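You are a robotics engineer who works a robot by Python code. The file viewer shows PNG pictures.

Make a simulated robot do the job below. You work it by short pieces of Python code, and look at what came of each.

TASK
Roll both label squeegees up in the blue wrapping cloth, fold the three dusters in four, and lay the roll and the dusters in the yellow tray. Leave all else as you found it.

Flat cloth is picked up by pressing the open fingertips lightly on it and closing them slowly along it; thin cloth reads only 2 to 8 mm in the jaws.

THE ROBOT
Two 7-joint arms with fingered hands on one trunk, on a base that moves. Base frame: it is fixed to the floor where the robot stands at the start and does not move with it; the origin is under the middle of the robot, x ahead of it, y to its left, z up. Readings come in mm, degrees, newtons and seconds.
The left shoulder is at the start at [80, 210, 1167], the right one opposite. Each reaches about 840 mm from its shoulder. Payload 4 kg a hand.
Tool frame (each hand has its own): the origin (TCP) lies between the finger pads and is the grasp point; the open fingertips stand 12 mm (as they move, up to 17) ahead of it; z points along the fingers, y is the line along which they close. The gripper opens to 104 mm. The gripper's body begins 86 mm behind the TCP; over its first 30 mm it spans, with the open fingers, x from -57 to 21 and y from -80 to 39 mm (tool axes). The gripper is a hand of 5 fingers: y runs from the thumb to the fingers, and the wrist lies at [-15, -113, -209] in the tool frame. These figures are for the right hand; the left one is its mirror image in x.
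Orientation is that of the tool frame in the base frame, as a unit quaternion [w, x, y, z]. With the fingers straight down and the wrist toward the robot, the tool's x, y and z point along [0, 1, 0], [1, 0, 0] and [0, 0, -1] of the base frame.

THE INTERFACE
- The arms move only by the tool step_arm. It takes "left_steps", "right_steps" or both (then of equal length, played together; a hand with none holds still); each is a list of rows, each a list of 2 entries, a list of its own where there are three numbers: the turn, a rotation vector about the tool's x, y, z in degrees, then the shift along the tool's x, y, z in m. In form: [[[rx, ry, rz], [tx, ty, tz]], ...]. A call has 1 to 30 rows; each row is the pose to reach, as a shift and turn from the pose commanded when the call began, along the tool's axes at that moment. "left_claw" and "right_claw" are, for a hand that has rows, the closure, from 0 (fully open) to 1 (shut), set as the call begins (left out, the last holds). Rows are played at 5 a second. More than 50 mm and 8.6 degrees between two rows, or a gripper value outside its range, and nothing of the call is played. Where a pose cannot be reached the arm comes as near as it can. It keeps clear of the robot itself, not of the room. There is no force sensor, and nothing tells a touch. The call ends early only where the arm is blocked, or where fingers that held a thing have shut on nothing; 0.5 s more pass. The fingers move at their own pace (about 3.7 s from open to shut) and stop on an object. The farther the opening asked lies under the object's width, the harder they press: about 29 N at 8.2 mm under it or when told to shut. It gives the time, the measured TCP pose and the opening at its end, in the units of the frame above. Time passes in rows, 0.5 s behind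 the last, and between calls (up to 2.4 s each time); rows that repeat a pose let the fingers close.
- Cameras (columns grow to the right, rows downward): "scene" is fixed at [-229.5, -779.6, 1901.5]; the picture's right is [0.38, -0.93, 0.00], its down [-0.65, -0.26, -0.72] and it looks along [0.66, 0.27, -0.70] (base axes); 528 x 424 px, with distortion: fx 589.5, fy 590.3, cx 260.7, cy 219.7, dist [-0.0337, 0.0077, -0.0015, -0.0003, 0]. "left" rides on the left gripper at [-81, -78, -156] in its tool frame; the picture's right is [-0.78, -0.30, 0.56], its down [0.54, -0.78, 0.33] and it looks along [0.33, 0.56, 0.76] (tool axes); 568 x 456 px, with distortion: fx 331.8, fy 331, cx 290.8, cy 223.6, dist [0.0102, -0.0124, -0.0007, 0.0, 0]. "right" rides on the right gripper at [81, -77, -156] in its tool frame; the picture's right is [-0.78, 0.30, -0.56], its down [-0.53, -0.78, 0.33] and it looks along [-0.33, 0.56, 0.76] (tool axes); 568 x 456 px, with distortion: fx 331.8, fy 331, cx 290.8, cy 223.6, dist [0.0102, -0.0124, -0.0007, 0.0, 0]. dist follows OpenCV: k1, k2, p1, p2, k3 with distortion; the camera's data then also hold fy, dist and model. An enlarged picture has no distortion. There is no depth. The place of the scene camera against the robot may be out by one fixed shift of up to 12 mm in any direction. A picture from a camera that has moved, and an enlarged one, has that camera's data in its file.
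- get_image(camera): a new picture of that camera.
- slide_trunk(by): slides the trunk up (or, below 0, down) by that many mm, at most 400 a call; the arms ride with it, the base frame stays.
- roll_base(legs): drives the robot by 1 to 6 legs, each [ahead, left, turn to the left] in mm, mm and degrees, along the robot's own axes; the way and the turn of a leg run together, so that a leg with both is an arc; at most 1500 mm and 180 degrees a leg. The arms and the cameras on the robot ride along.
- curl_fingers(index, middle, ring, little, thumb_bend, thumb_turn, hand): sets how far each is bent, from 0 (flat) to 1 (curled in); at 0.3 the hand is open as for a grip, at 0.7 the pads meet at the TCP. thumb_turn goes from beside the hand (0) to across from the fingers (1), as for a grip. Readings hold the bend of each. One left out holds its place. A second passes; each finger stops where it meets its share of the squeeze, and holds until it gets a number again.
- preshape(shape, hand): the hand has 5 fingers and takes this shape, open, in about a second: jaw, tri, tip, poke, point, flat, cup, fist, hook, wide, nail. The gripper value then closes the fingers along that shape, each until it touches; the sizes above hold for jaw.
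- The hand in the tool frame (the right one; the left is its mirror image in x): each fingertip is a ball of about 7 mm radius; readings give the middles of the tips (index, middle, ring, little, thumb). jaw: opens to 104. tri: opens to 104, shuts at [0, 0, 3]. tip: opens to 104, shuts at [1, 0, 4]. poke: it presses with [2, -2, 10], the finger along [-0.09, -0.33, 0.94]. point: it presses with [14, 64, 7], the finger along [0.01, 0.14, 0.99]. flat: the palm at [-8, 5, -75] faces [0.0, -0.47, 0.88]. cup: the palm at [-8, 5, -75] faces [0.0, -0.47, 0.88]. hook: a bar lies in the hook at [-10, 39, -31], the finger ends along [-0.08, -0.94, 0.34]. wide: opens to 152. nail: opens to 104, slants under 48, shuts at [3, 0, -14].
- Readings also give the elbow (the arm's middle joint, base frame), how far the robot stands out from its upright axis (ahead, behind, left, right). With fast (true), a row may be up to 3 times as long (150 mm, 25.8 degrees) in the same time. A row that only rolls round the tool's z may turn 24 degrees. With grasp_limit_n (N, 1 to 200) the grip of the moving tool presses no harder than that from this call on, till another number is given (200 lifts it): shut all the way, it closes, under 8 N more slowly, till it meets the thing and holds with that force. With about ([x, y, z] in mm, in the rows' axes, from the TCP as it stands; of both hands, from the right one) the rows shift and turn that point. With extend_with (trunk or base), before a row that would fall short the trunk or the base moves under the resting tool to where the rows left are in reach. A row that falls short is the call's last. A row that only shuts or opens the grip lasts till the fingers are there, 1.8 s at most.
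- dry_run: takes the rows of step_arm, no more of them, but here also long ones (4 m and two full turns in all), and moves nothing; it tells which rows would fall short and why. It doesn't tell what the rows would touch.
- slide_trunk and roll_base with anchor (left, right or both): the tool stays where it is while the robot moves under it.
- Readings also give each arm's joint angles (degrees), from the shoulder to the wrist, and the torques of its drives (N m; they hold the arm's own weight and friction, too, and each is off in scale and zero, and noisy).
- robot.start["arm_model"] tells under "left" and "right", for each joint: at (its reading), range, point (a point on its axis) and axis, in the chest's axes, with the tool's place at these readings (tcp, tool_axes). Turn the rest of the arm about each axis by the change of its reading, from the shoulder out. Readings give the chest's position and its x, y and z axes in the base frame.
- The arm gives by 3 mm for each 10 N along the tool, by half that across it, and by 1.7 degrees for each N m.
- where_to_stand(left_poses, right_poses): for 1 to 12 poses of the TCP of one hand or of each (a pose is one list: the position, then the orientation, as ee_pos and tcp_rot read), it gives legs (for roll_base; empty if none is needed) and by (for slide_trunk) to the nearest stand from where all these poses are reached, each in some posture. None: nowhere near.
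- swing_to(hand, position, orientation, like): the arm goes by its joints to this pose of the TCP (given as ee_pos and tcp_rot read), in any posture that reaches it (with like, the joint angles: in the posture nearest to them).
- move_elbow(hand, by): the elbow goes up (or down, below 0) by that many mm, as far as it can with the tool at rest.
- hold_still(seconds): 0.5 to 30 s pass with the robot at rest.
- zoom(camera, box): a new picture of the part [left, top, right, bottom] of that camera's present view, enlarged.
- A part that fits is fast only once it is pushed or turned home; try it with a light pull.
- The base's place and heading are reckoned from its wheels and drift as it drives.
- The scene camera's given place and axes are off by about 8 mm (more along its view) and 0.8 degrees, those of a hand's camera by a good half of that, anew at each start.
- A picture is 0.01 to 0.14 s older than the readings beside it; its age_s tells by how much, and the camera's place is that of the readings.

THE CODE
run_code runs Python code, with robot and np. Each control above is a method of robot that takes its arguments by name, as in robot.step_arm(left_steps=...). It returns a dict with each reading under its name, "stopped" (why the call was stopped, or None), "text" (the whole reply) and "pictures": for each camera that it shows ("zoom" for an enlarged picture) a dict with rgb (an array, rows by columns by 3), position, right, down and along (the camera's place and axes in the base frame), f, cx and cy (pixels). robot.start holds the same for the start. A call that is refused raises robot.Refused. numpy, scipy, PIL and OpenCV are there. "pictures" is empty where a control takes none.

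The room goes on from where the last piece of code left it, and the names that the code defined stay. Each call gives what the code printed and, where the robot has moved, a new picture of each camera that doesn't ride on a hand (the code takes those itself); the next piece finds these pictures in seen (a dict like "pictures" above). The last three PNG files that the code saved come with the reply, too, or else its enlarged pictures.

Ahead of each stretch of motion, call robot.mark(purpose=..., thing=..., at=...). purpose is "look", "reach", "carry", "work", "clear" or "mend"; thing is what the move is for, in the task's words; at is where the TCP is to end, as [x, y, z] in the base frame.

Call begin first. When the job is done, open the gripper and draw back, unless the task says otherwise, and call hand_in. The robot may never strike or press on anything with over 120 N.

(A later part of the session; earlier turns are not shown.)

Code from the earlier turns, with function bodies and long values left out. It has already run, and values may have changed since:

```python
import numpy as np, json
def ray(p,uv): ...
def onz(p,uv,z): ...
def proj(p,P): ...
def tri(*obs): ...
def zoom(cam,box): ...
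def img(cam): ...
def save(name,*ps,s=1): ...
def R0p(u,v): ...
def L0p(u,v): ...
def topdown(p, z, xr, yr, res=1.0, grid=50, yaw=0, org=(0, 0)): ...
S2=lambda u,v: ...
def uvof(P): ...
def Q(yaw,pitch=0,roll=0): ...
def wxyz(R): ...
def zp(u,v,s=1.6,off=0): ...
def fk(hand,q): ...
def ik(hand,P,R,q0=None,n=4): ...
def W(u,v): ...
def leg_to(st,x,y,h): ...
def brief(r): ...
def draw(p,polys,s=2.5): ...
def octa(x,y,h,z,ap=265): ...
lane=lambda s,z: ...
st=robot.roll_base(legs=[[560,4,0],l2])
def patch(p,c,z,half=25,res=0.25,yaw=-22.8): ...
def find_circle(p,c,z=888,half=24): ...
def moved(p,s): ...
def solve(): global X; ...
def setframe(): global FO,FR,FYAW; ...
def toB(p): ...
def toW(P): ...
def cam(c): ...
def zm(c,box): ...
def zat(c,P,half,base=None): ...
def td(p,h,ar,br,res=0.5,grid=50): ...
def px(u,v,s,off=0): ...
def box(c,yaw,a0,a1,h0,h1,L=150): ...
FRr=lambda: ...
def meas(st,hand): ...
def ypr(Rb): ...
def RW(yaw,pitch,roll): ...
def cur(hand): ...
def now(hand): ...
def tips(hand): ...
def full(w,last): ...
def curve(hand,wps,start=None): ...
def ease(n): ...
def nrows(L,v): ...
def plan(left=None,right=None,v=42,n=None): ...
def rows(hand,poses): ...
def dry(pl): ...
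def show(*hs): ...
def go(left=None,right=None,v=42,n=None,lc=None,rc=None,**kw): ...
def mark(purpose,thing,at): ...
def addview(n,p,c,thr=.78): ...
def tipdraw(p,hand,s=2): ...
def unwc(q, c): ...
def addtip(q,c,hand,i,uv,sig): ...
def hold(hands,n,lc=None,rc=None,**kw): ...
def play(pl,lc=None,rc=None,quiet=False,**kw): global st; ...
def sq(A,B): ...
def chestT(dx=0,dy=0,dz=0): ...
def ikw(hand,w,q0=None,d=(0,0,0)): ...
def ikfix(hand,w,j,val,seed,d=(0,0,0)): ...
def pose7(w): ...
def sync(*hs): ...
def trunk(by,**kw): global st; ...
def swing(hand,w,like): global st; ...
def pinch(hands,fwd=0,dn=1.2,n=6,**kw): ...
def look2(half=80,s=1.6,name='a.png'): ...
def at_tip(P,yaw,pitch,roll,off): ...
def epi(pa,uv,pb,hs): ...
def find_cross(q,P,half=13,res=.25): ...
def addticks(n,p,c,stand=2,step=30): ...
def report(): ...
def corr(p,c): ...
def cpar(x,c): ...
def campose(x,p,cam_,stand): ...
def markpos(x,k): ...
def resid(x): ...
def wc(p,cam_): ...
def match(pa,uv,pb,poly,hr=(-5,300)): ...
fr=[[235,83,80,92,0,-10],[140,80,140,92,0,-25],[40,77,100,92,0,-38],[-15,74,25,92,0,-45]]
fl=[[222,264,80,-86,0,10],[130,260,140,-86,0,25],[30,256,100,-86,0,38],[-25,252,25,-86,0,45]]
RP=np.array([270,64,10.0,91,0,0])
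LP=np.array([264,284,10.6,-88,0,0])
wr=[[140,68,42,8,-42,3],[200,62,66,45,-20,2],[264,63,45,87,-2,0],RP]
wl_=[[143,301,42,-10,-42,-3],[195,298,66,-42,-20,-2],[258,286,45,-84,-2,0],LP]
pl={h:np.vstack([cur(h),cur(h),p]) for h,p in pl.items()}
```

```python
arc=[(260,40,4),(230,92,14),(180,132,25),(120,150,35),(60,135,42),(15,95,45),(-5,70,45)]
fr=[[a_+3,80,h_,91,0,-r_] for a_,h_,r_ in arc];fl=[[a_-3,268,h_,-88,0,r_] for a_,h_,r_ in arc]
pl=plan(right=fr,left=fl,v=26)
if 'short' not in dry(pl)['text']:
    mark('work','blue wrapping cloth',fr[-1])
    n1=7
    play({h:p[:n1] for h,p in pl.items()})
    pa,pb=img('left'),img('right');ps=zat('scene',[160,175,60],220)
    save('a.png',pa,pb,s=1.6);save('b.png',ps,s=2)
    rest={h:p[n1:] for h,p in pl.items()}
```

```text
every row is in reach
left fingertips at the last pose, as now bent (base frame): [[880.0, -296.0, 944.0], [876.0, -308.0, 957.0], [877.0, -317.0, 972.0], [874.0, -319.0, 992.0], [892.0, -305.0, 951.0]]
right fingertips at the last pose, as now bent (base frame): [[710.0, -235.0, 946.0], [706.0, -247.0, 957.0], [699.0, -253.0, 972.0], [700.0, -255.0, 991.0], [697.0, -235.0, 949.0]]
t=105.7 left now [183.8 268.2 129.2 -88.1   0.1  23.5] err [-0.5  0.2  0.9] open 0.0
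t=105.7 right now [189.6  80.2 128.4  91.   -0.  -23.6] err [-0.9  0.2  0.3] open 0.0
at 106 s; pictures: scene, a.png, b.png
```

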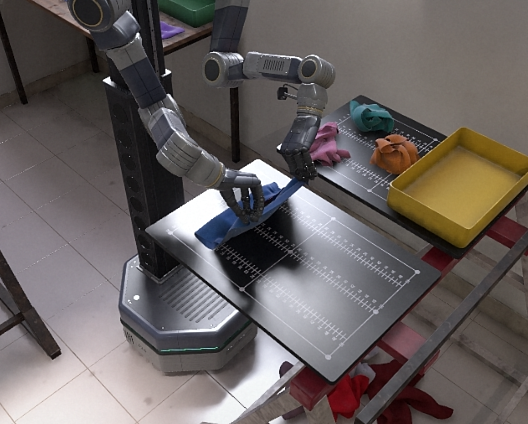

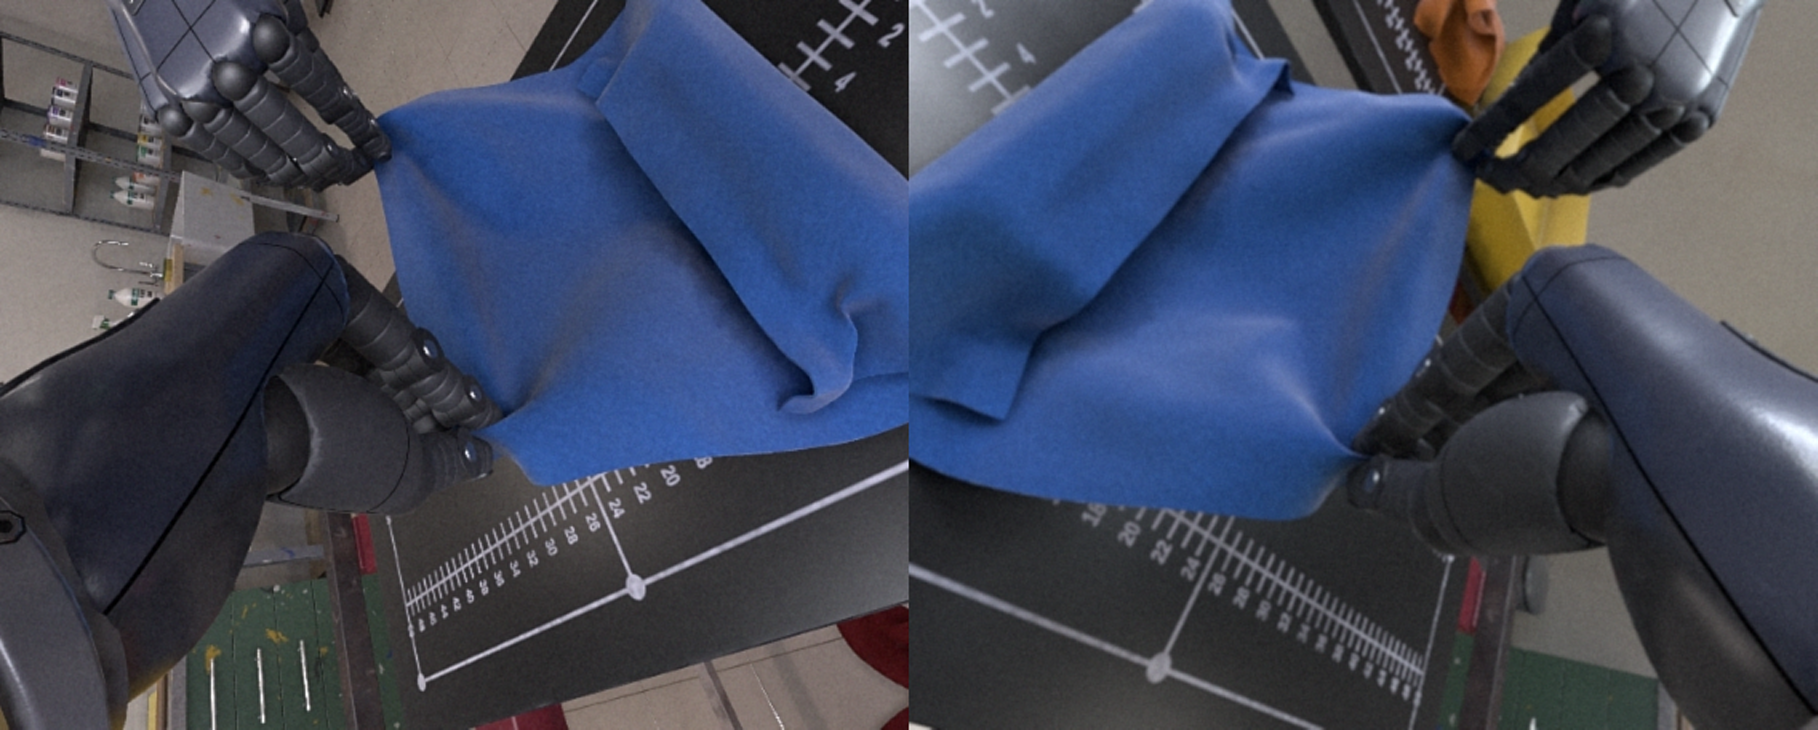

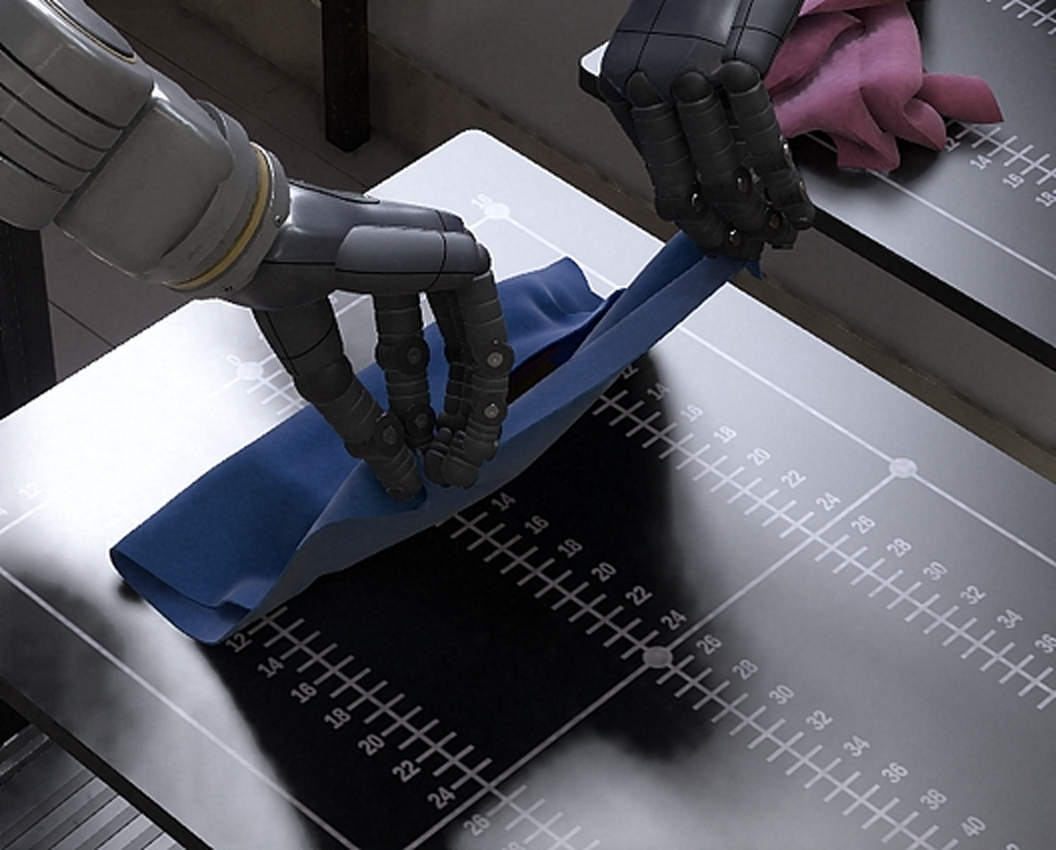

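```python
arc=[(120,150,35),(60,135,42),(15,95,45),(-5,70,45)]
fr=[[a_+3,75,h_,91,0,-r_] for a_,h_,r_ in arc];fl=[[a_-3,273,h_,-88,0,r_] for a_,h_,r_ in arc]
go(right=fr,left=fl,v=26)
save('a.png',img('left'),img('right'),s=1.6);save('b.png',zat('scene',[60,175,40],180),s=2)
```

```text
t=108.8 left now [-10.2 270.9  72.7 -87.7   0.5  45. ] err [-2.2 -2.1  2.7] open 0.0
t=108.8 right now [ -3.4  76.8  71.5  91.2   0.1 -45.2] err [-1.4  1.8  1.5] open 0.0
at 109 s; pictures: scene, a.png, b.png
```

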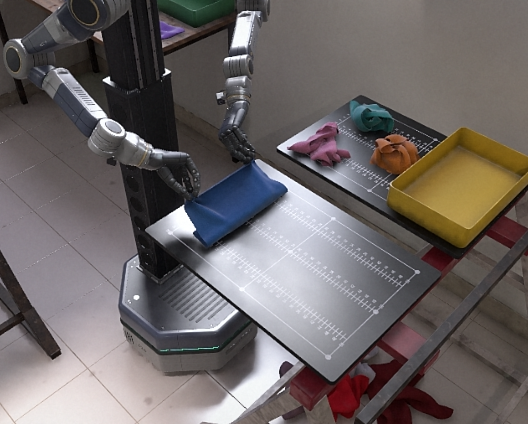

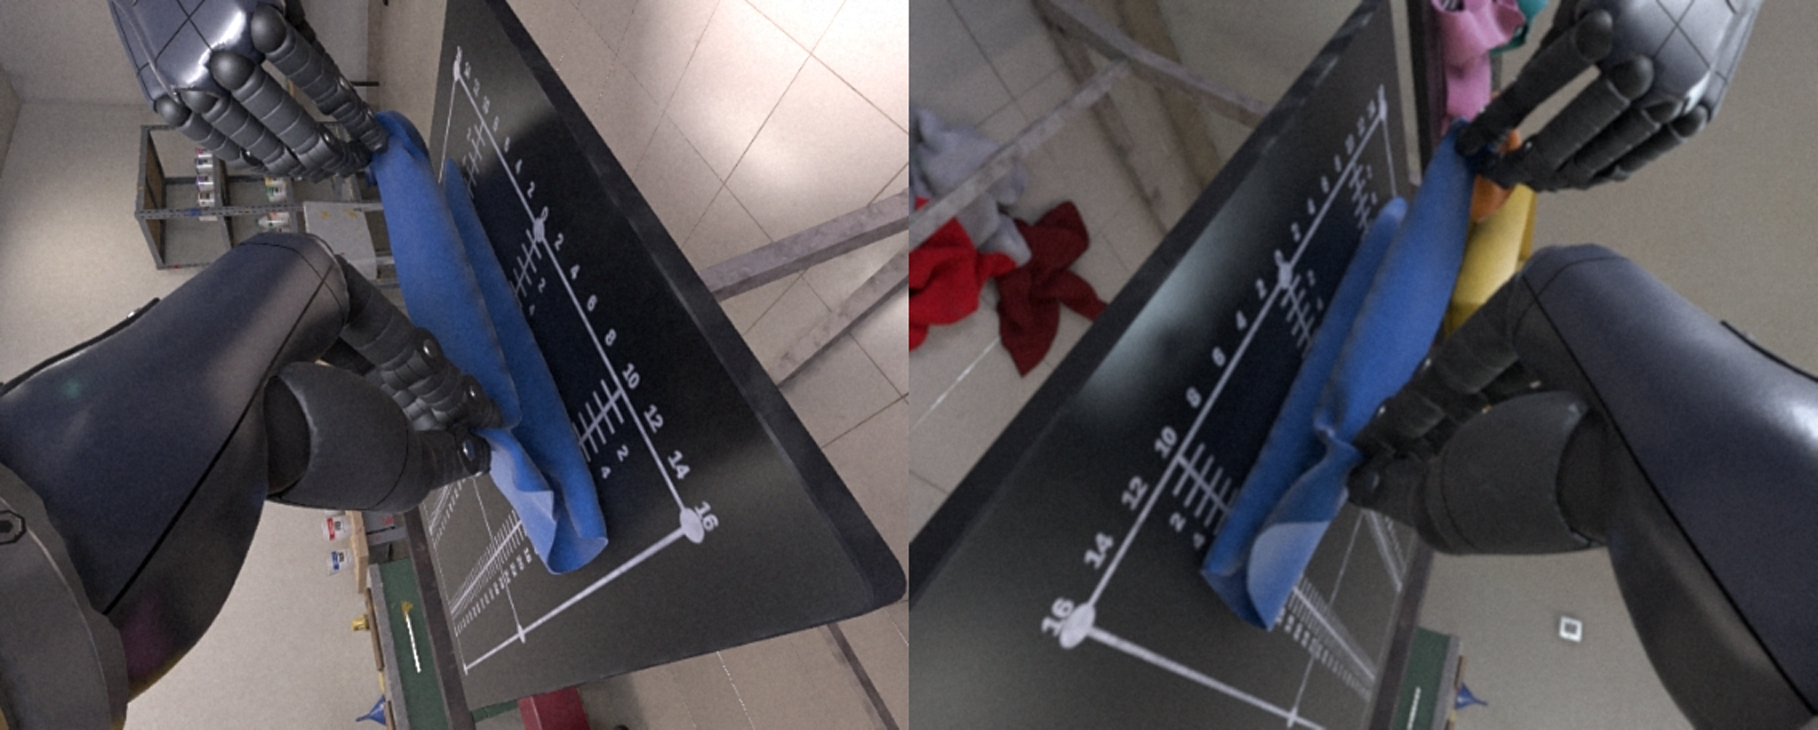

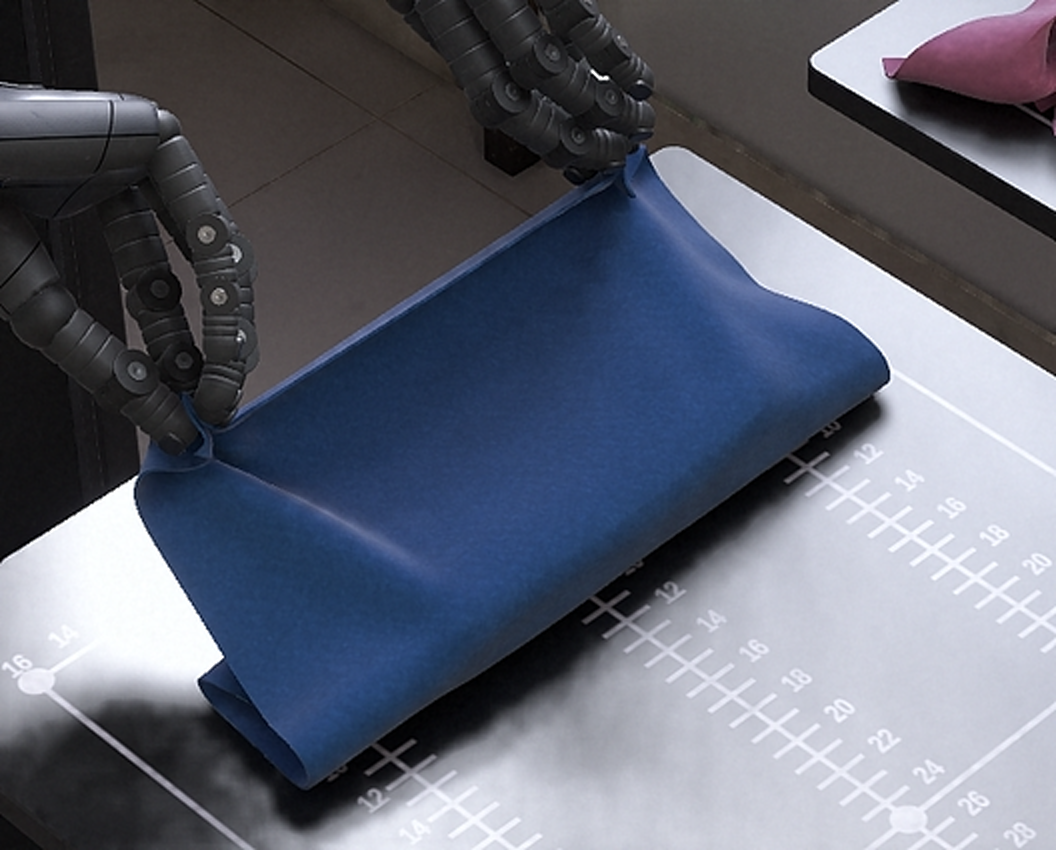

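```python
arc=[(-20,52,55),(-26,34,64),(-20,20,66)]
fr=[[a_+3,77.5,h_,91,0,-r_] for a_,h_,r_ in arc];fl=[[a_-3,270.5,h_,-88,0,r_] for a_,h_,r_ in arc]
pl=plan(right=fr,left=fl,v=20)
if 'short' not in dry(pl)['text']:
    mark('work','blue wrapping cloth',fr[-1]);play(pl)
    save('a.png',img('left'),img('right'),s=1.6);save('b.png',zat('scene',[50,175,30],180),s=2)
```

```text
right hand would fall short: row 4, 5, 6, 7, 8 (row 4: joint 7 at its end (1 is at the shoulder); short by 4.0 mm and 2.0 degrees; another posture of the arm reaches the last pose; with extend_with the robot looks for a place from which the rows are in reach)
left fingertips at the last pose, as now bent (base frame): [[886.0, -286.0, 894.0], [882.0, -292.0, 912.0], [889.0, -296.0, 927.0], [887.0, -291.0, 947.0], [895.0, -291.0, 904.0]]
right fingertips at the last pose, as now bent (base frame): [[713.0, -224.0, 899.0], [710.0, -229.0, 912.0], [706.0, -230.0, 927.0], [708.0, -226.0, 946.0], [700.0, -221.0, 903.0]]
at 109 s; pictures: scene
```

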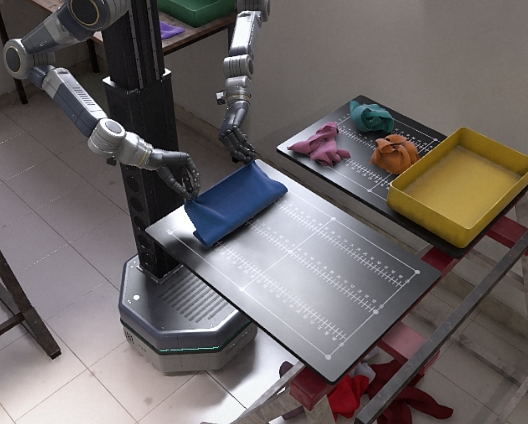

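```python
print(st['right_joint angles'],st['left_joint angles'])
for yw,rm in((91,50),(80,55),(75,58),(91,45)):
    arc=[(-20,52,(45+rm)/2),(-26,34,rm),(-20,20,rm)]
    fr=[[a_+3,77.5,h_,yw,0,-r_] for a_,h_,r_ in arc];fl=[[a_-3,270.5,h_,3-yw,0,r_] for a_,h_,r_ in arc]
    pl=plan(right=fr,left=fl,v=20)
    if 'short' not in dry(pl)['text']:
        print(yw,rm);mark('work','blue wrapping cloth',fr[-1]);play(pl)
        save('a.png',img('left'),img('right'),s=1.6);save('b.png',zat('scene',[50,175,30],180),s=2);break
```

```text
[-20.3, -48.5, 24.3, 113.8, 81.3, -44.3, -144.6] [-61.9, -34.8, 6.0, 113.4, -12.5, -23.9, -39.5]
every row is in reach
left fingertips at the last pose, as now bent (base frame): [[887.0, -283.0, 894.0], [881.0, -294.0, 909.0], [886.0, -302.0, 923.0], [883.0, -302.0, 943.0], [895.0, -291.0, 903.0]]
right fingertips at the last pose, as now bent (base frame): [[714.0, -223.0, 899.0], [709.0, -231.0, 909.0], [703.0, -236.0, 923.0], [704.0, -237.0, 943.0], [701.0, -221.0, 902.0]]
91 50
t=110.0 left now [-24.9 270.2  21.7 -87.8   0.3  49.9] err [-1.9 -0.3  1.7] open 0.0
t=110.0 right now [-18.   78.3  21.1  91.4  -0.1 -50. ] err [-1.   0.8  1.1] open 0.0
at 110 s; pictures: scene, a.png, b.png
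```

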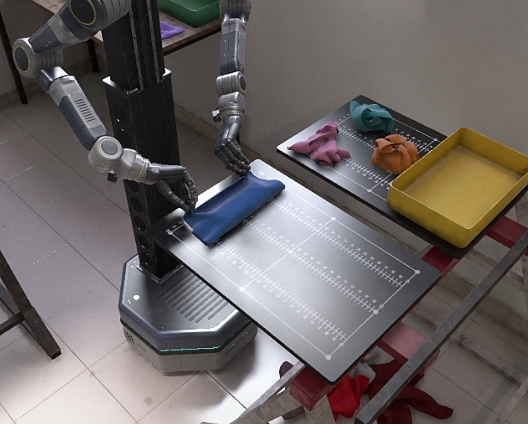

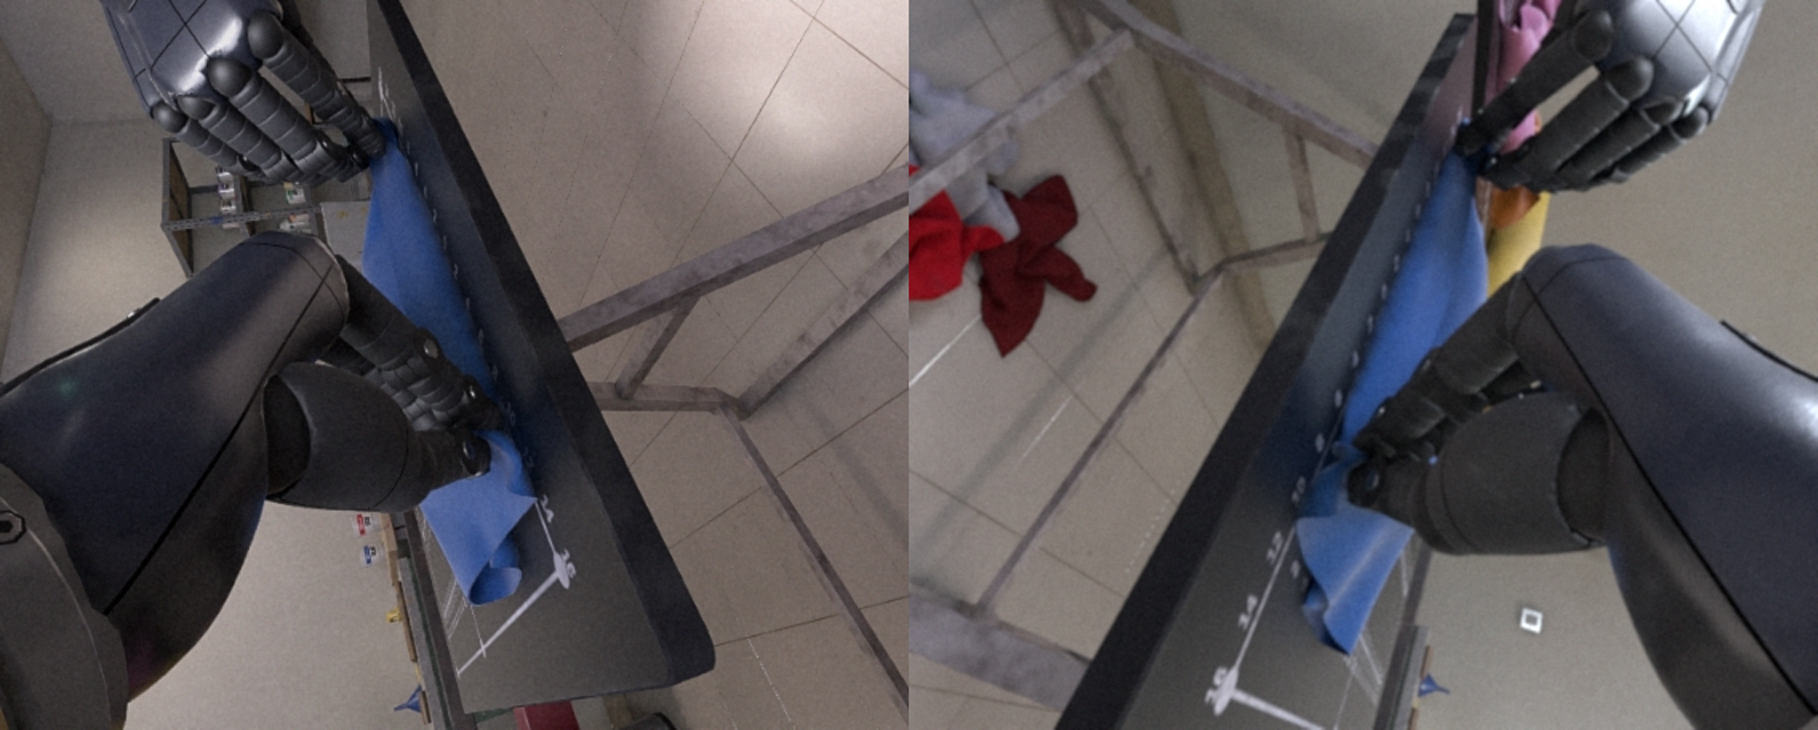

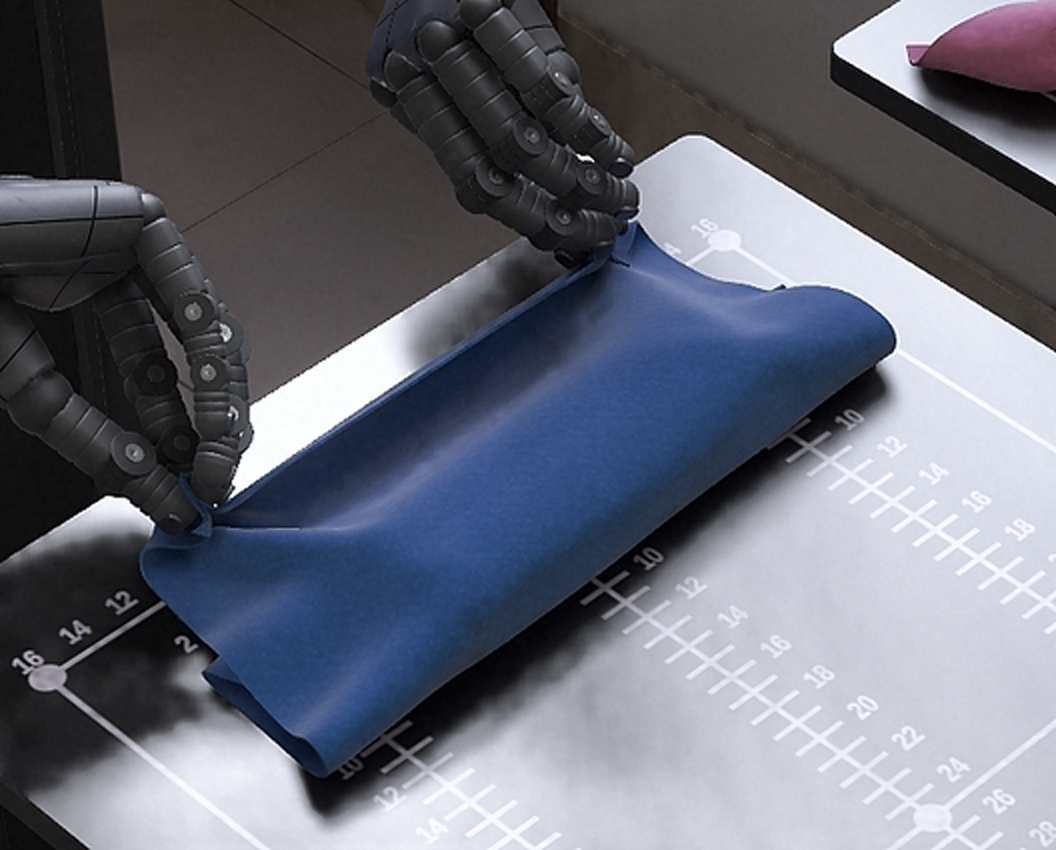

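```python
HR=[70,172,95,0,0,3];HL=[10,560,190,0,0,0]
pl=plan(right=[[-26,72,45,88,0,-44],[5,90,90,55,0,-18],HR],left=[[-30,276,45,-85,0,44],[-15,330,110,-55,0,20],[0,450,175,-20,0,5],HL],v=42)
pl={h:np.vstack([cur(h),cur(h),p]) for h,p in pl.items()};print(len(pl['left']))
if 'short' not in dry(pl)['text']:
    mark('clear','blue wrapping cloth',HR);play(pl,lc=0.7,rc=0.3)
    save('a.png',img('left'),img('right'),s=1.6);save('b.png',zat('scene',[50,175,30],180),s=2)
```

```text
19
every row is in reach
left fingertips at the last pose, as now bent (base frame): [[1140.0, -425.0, 1068.0], [1157.0, -433.0, 1068.0], [1174.0, -432.0, 1073.0], [1188.0, -441.0, 1085.0], [1153.0, -420.0, 1070.0]]
right fingertips at the last pose, as now bent (base frame): [[766.0, -341.0, 974.0], [753.0, -335.0, 973.0], [740.0, -326.0, 976.0], [725.0, -321.0, 987.0], [767.0, -328.0, 974.0]]
t=115.6 left now [ 10.6 560.6 190.2   0.1   0.   -0.1] err [0.6 0.6 0.2] open 30.9
t=115.6 right now [ 70.  172.3  94.9   0.2  -0.2   3.1] err [-0.   0.3 -0.1] open 70.2
at 116 s; pictures: scene, a.png, b.png
```

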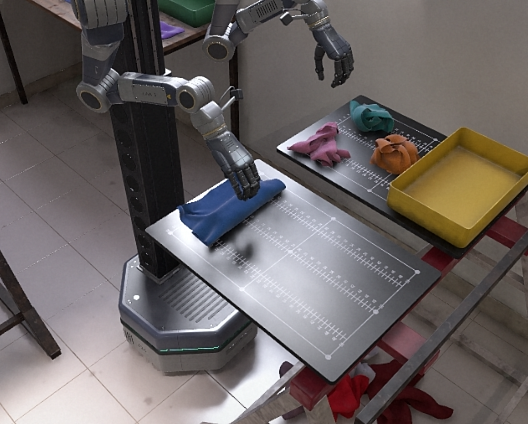

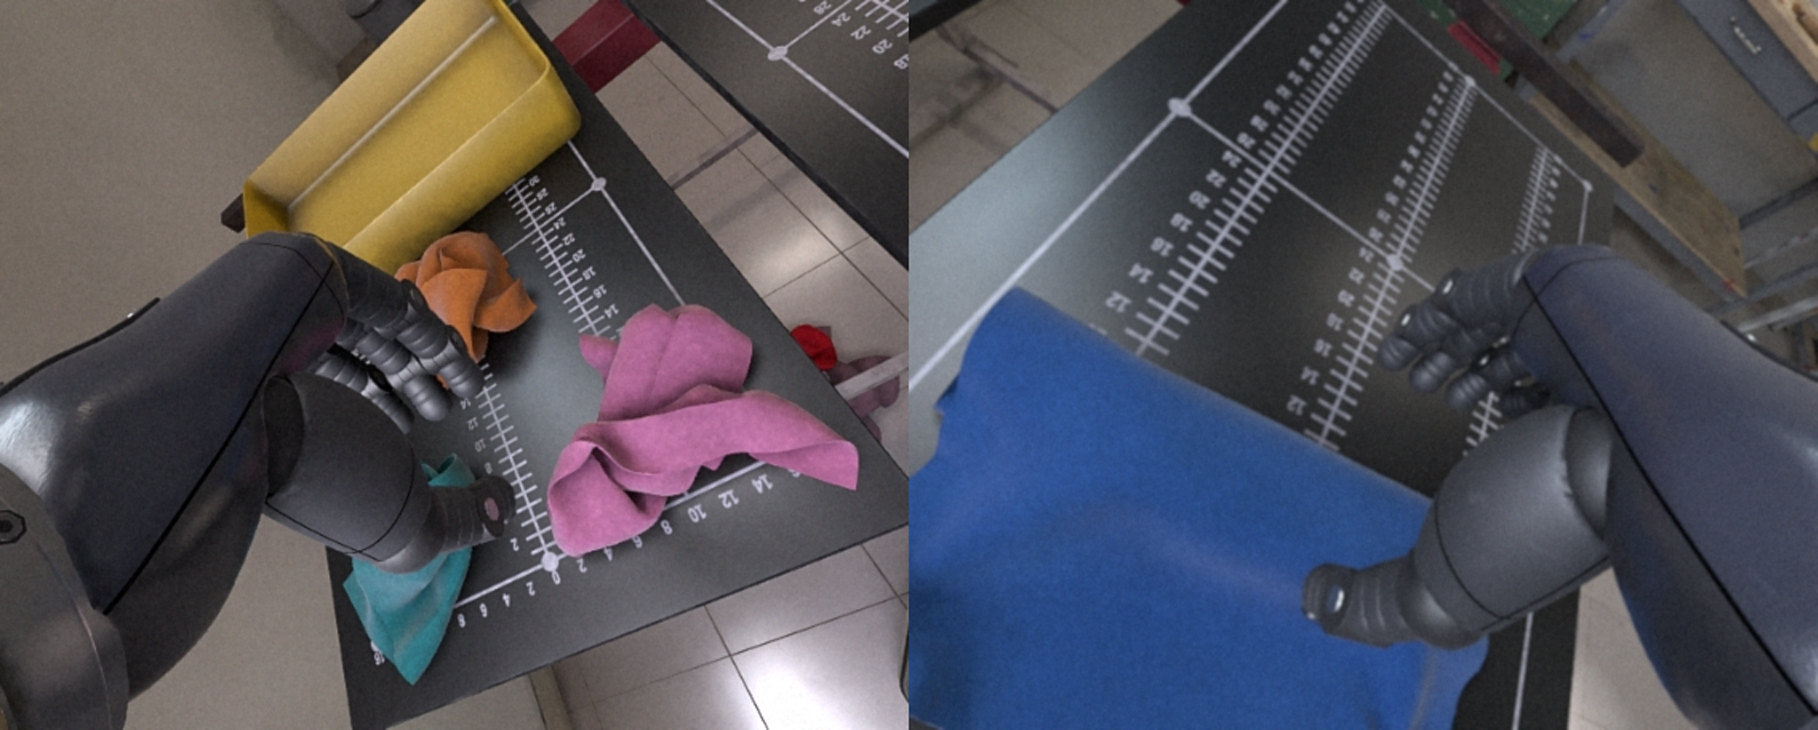

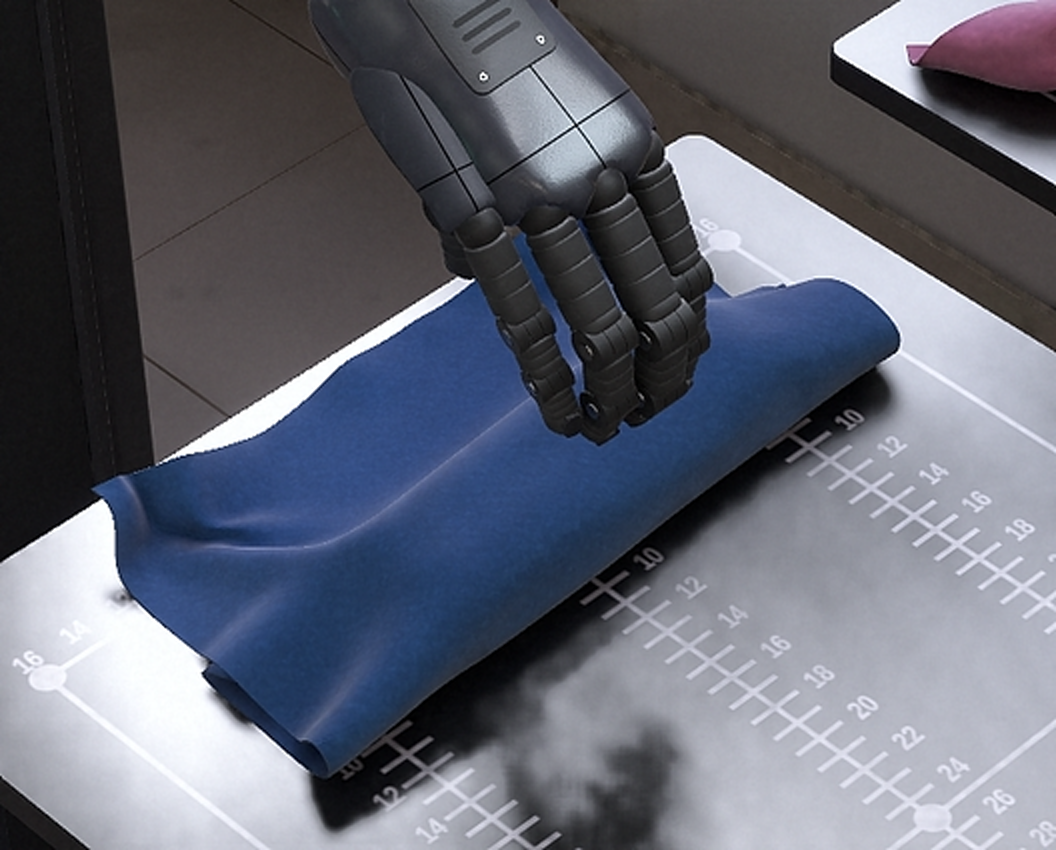

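```python
qs=zat('scene',[50,175,30],180);qr=cam('right')
save('a.png',td(qs,6,(-60,140),(0,340),.37,20),td(qr,33,(-60,140),(0,340),.37,20))
print(tri((qs,px(833,280,2)),(qr,px(1018,288,1.6,909))))
for uv in[(327,778),(890,355),(207,678),(92,487),(400,325)]: print([onz(qs,px(*uv,2),h) for h in(3,12,20)])
```

```text
(array([ 79.4, 298.8,  43.5]), [4.8, 4.8])
[array([102.1,  33.2,   3. ]), array([108.8,  27.9,  12. ]), array([114.7,  23.1,  20. ])]
[array([ 89.7, 313.1,   3. ]), array([ 96.4, 305.3,  12. ]), array([102.5, 298.3,  20. ])]
[array([40.5, 35.6,  3. ]), array([47.7, 30.2, 12. ]), array([54.1, 25.5, 20. ])]
[array([-57.7,  68.2,   3. ]), array([-49.6,  62.5,  12. ]), array([-42.4,  57.5,  20. ])]
[array([-45.7, 200.9,   3. ]), array([-37.7, 194. ,  12. ]), array([-30.6, 188. ,  20. ])]
at 116 s; pictures: a.png
```

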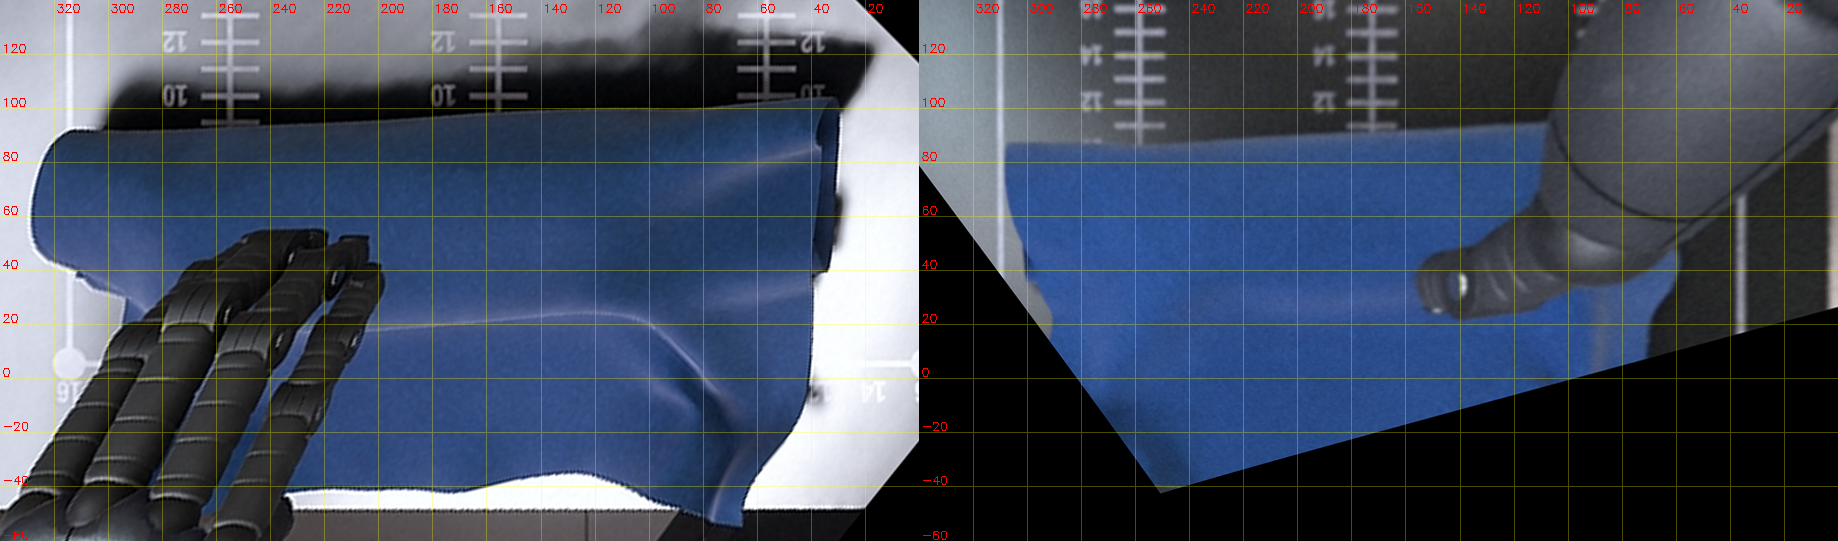

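```python
G=[74,175,12.5,5,0,3]
mark('reach','roll of blue wrapping cloth',G)
go(right=[[74,175,50,5,0,3],G],v=22,rc=0.41)
p1=zat('right',now('right')[:3],90)
c=cur('right');play({'right':np.array([c+[-1,0,0,0,0,0]]*5)},rc=0.72,grasp_limit_n=6);print(tips('right'),st['right_joint torques'])
save('a.png',p1,zat('right',now('right')[:3],90),s=1.6);save('b.png',zat('scene',[50,175,30],180),s=2)
```

```text
t=117.2 right now [ 73.8 175.   12.2   4.8  -0.4   2.9] err [-0.2 -0.  -0.3] open 60.5
t=118.8 right now [ 73.3 175.3  13.3   4.8  -0.4   2.9] err [0.3 0.3 0.8] open 42.7
[[100.4 183.1   9.5]
 [102.1 166.7   9.1]
 [101.1 149.2  10.9]
 [103.3 135.3  23.2]
 [ 42.5 172.5  10.4]] [0.1, 0.28, -1.12, 4.35, -0.03, 1.29, -0.05]
at 120 s; pictures: scene, a.png, b.png
```

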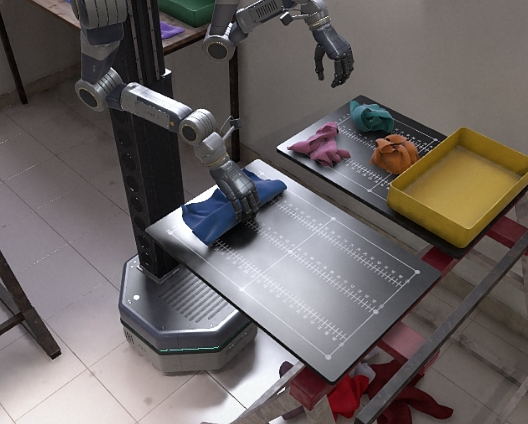

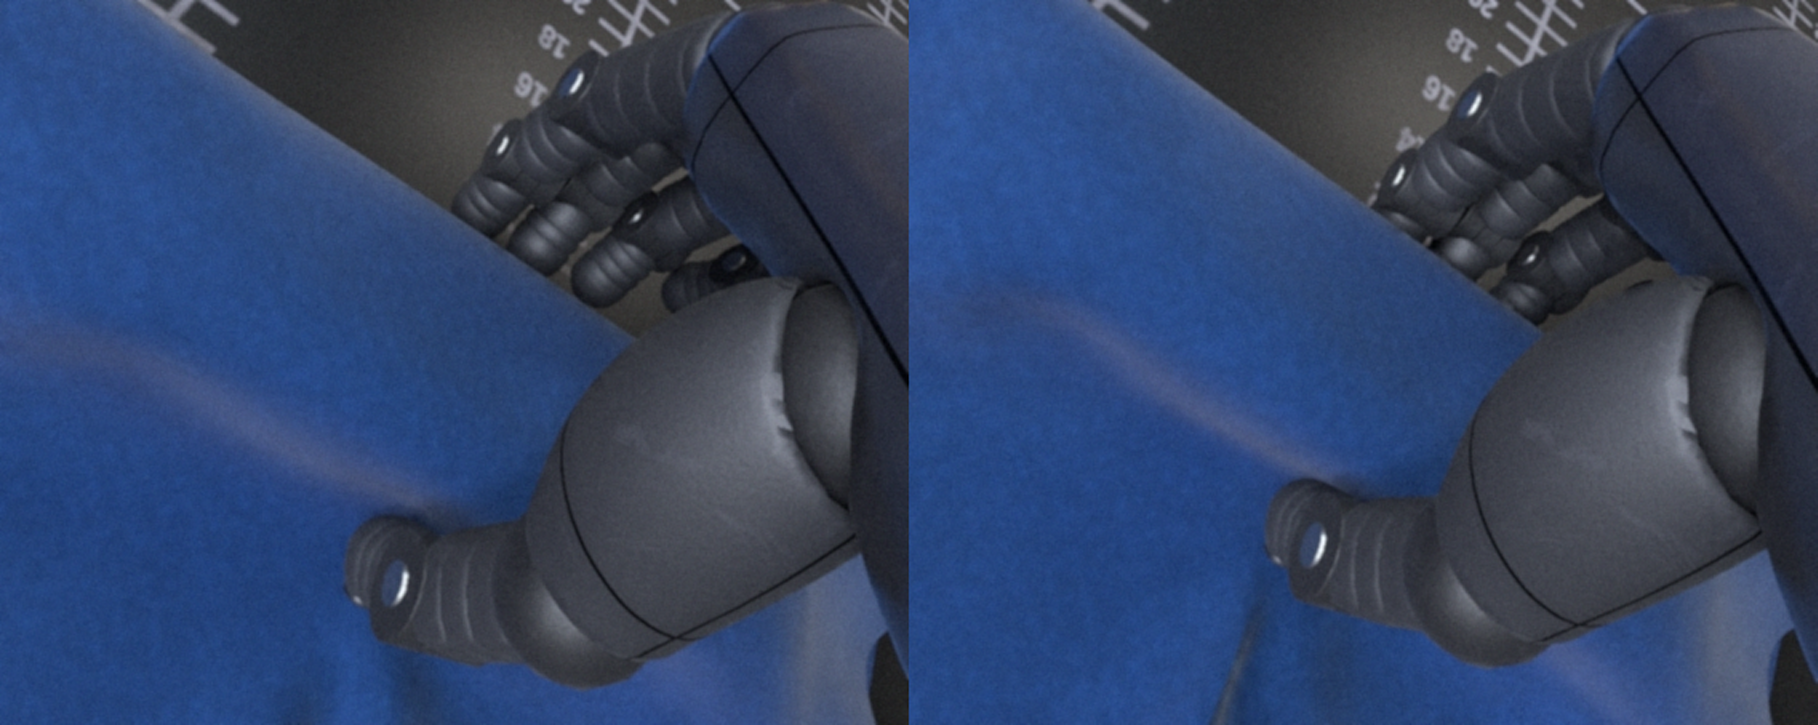

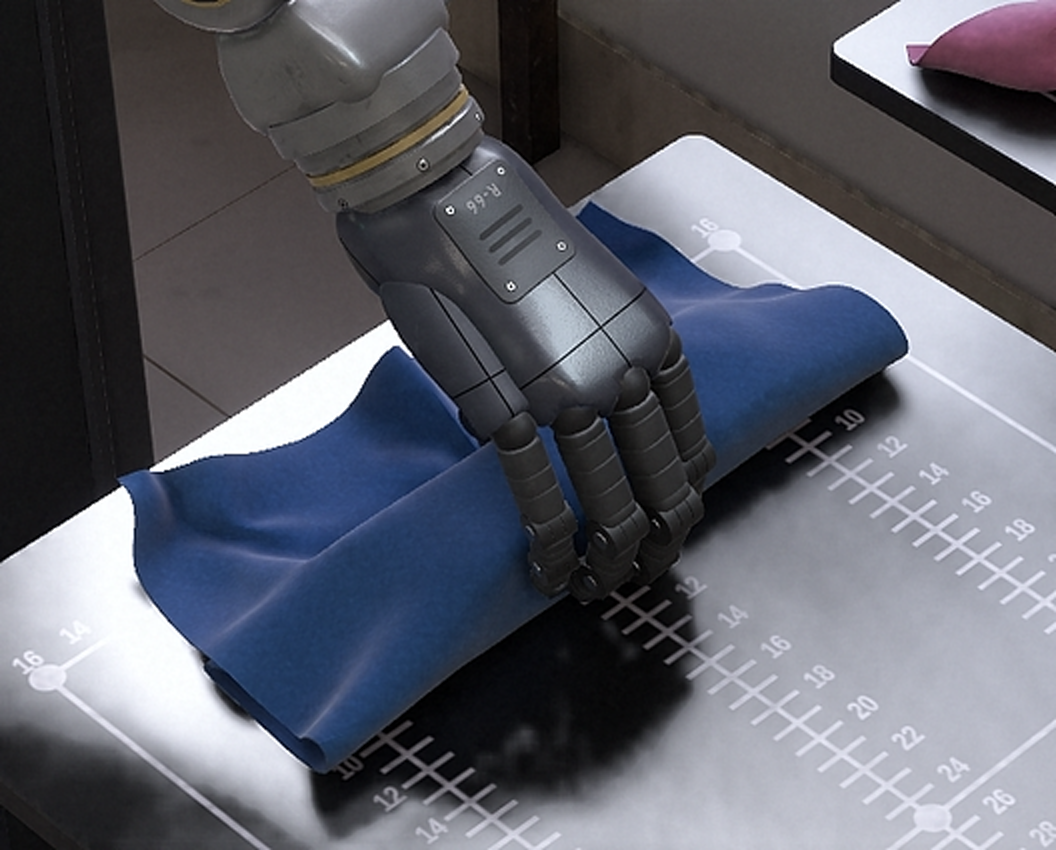

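```python
mark('work','roll of blue wrapping cloth',[140,175,98])
go(right=[[76,175,35],[100,175,75,3,4,3],[140,175,98,2,6,3]],v=20)
save('a.png',zat('right',now('right')[:3]+[-30,30,-20],150),img('left'),s=1.6);save('b.png',zat('scene',[130,175,60],180),s=2)
```

```text
t=121.8 right now [140.4 175.3  97.7   2.1   5.7   3.1] err [ 0.4  0.3 -0.3] open 36.0
at 123 s; pictures: scene, a.png, b.png
```

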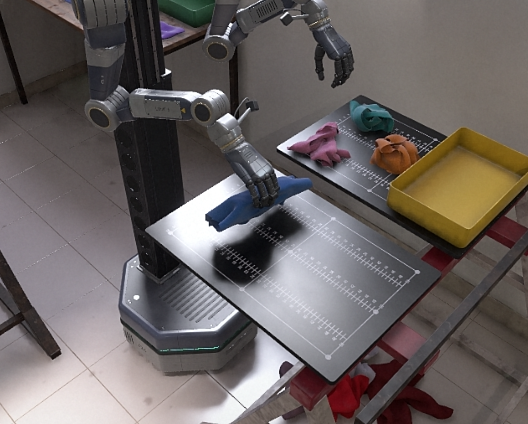

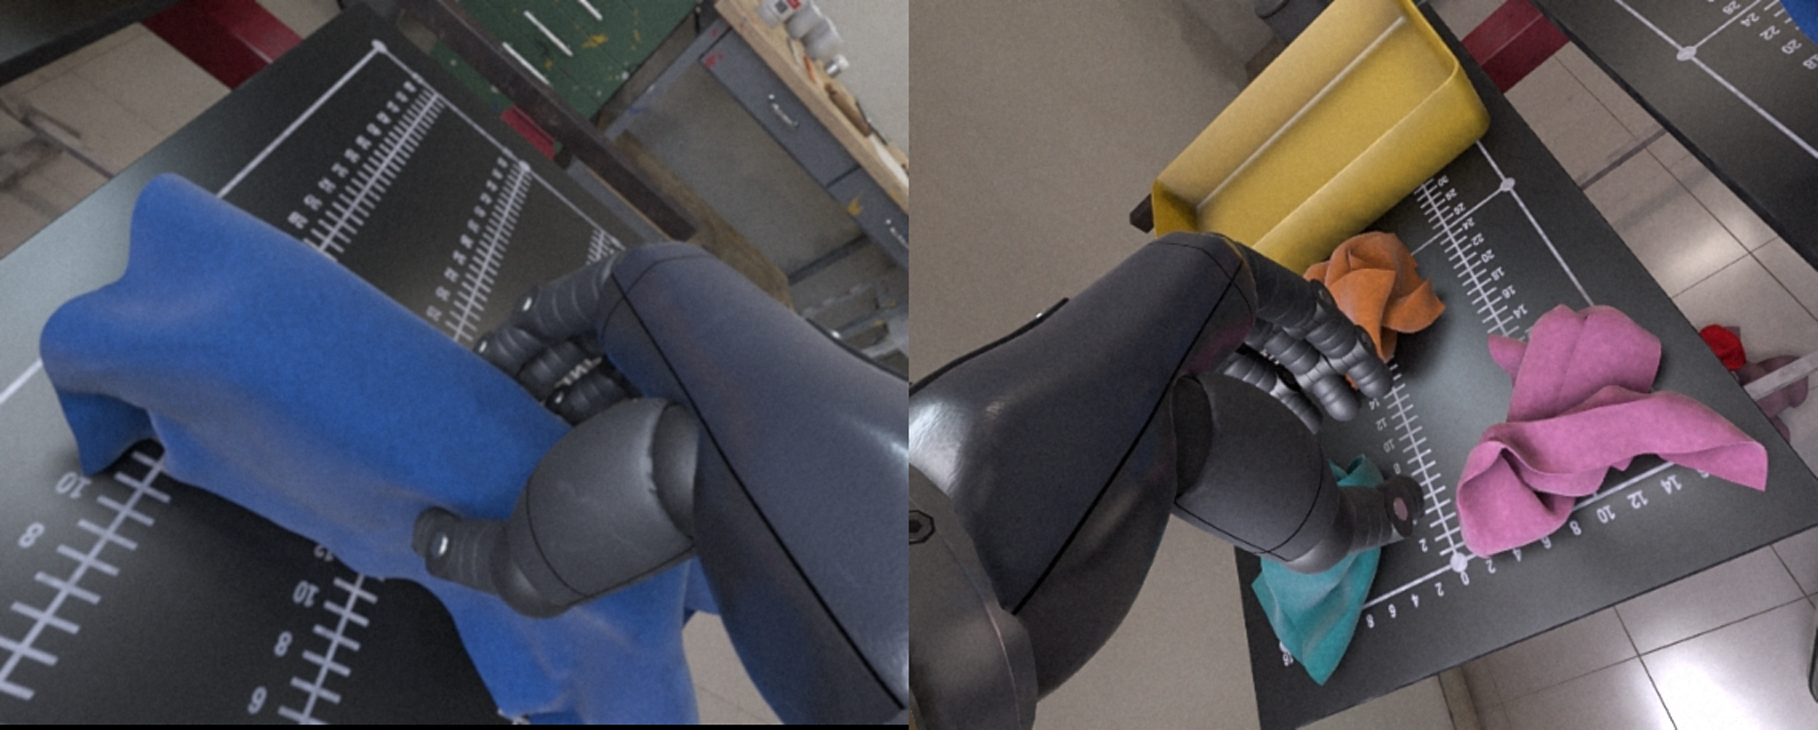

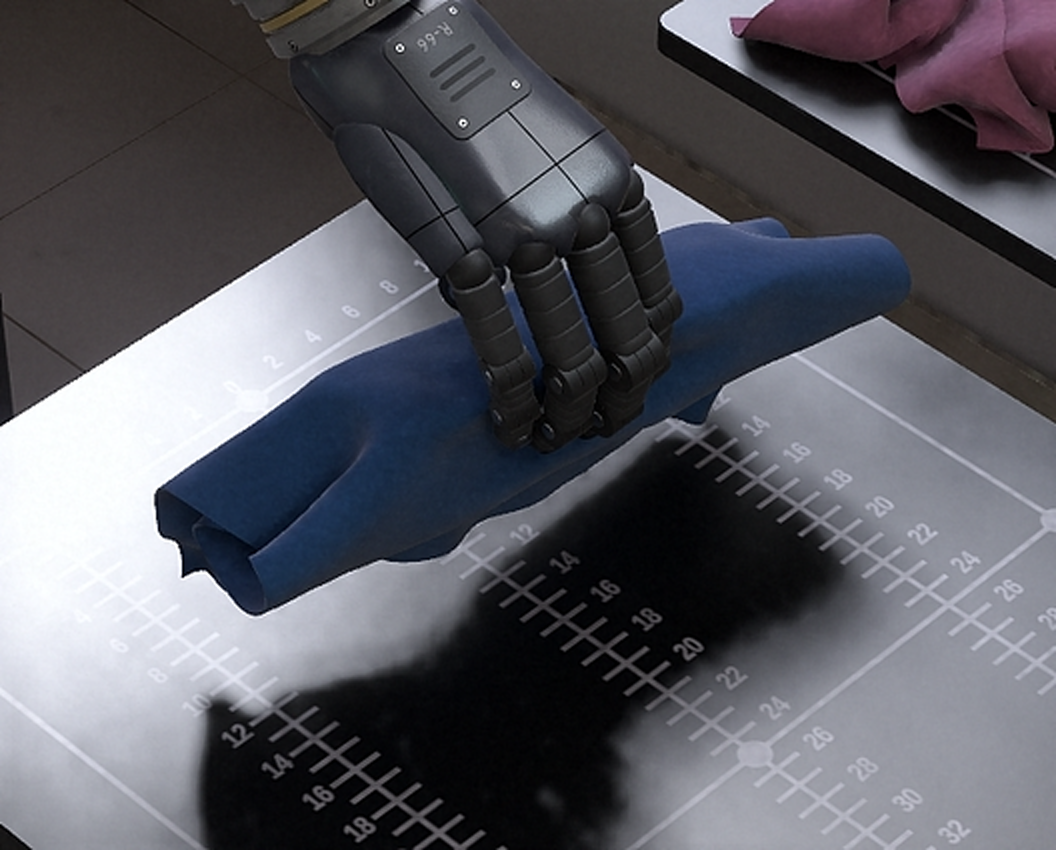

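```python
qr=zat('right',now('right')[:3]+[-30,30,-20],150);qs=zat('scene',[130,175,60],180)
print(tri((qr,px(85,475,1.6)),(qs,px(703,422,2))))
print(tri((qr,px(500,712,1.6)),(qs,px(183,577,2))))
poly=[px(*p,2) for p in[(375,561),(440,558),(470,527),(540,505),(590,470)]]
for uv in[(170,475),(270,525),(360,572),(430,590),(470,660)]: print(match(qr,px(*uv,1.6),qs,poly,(0,80)))
save('a.png',zat('scene',[120,60,70],60),img('right'),s=1.7);print(tips('right'))
```

```text
(array([109.9, 284.6, -21.2]), [1.2, 1.2])
(array([77. , 75.3, 16.7]), [12.6, 12.6])
(array([118. , 255.1,   0. ]), np.float64(41.7))
(array([116.9, 209.8,   3.8]), np.float64(0.1))
(array([114.1, 166.5,  10.8]), np.float64(0.2))
(array([118.4, 135. ,  18. ]), np.float64(0.1))
(array([ 98.1, 110.2,  24.5]), np.float64(21.1))
[[165.7 182.2  96.4]
 [163.6 165.6  95. ]
 [161.4 147.5  98. ]
 [163.7 132.6 109.6]
 [113.1 174.2  91.3]]
at 123 s; pictures: a.png
```

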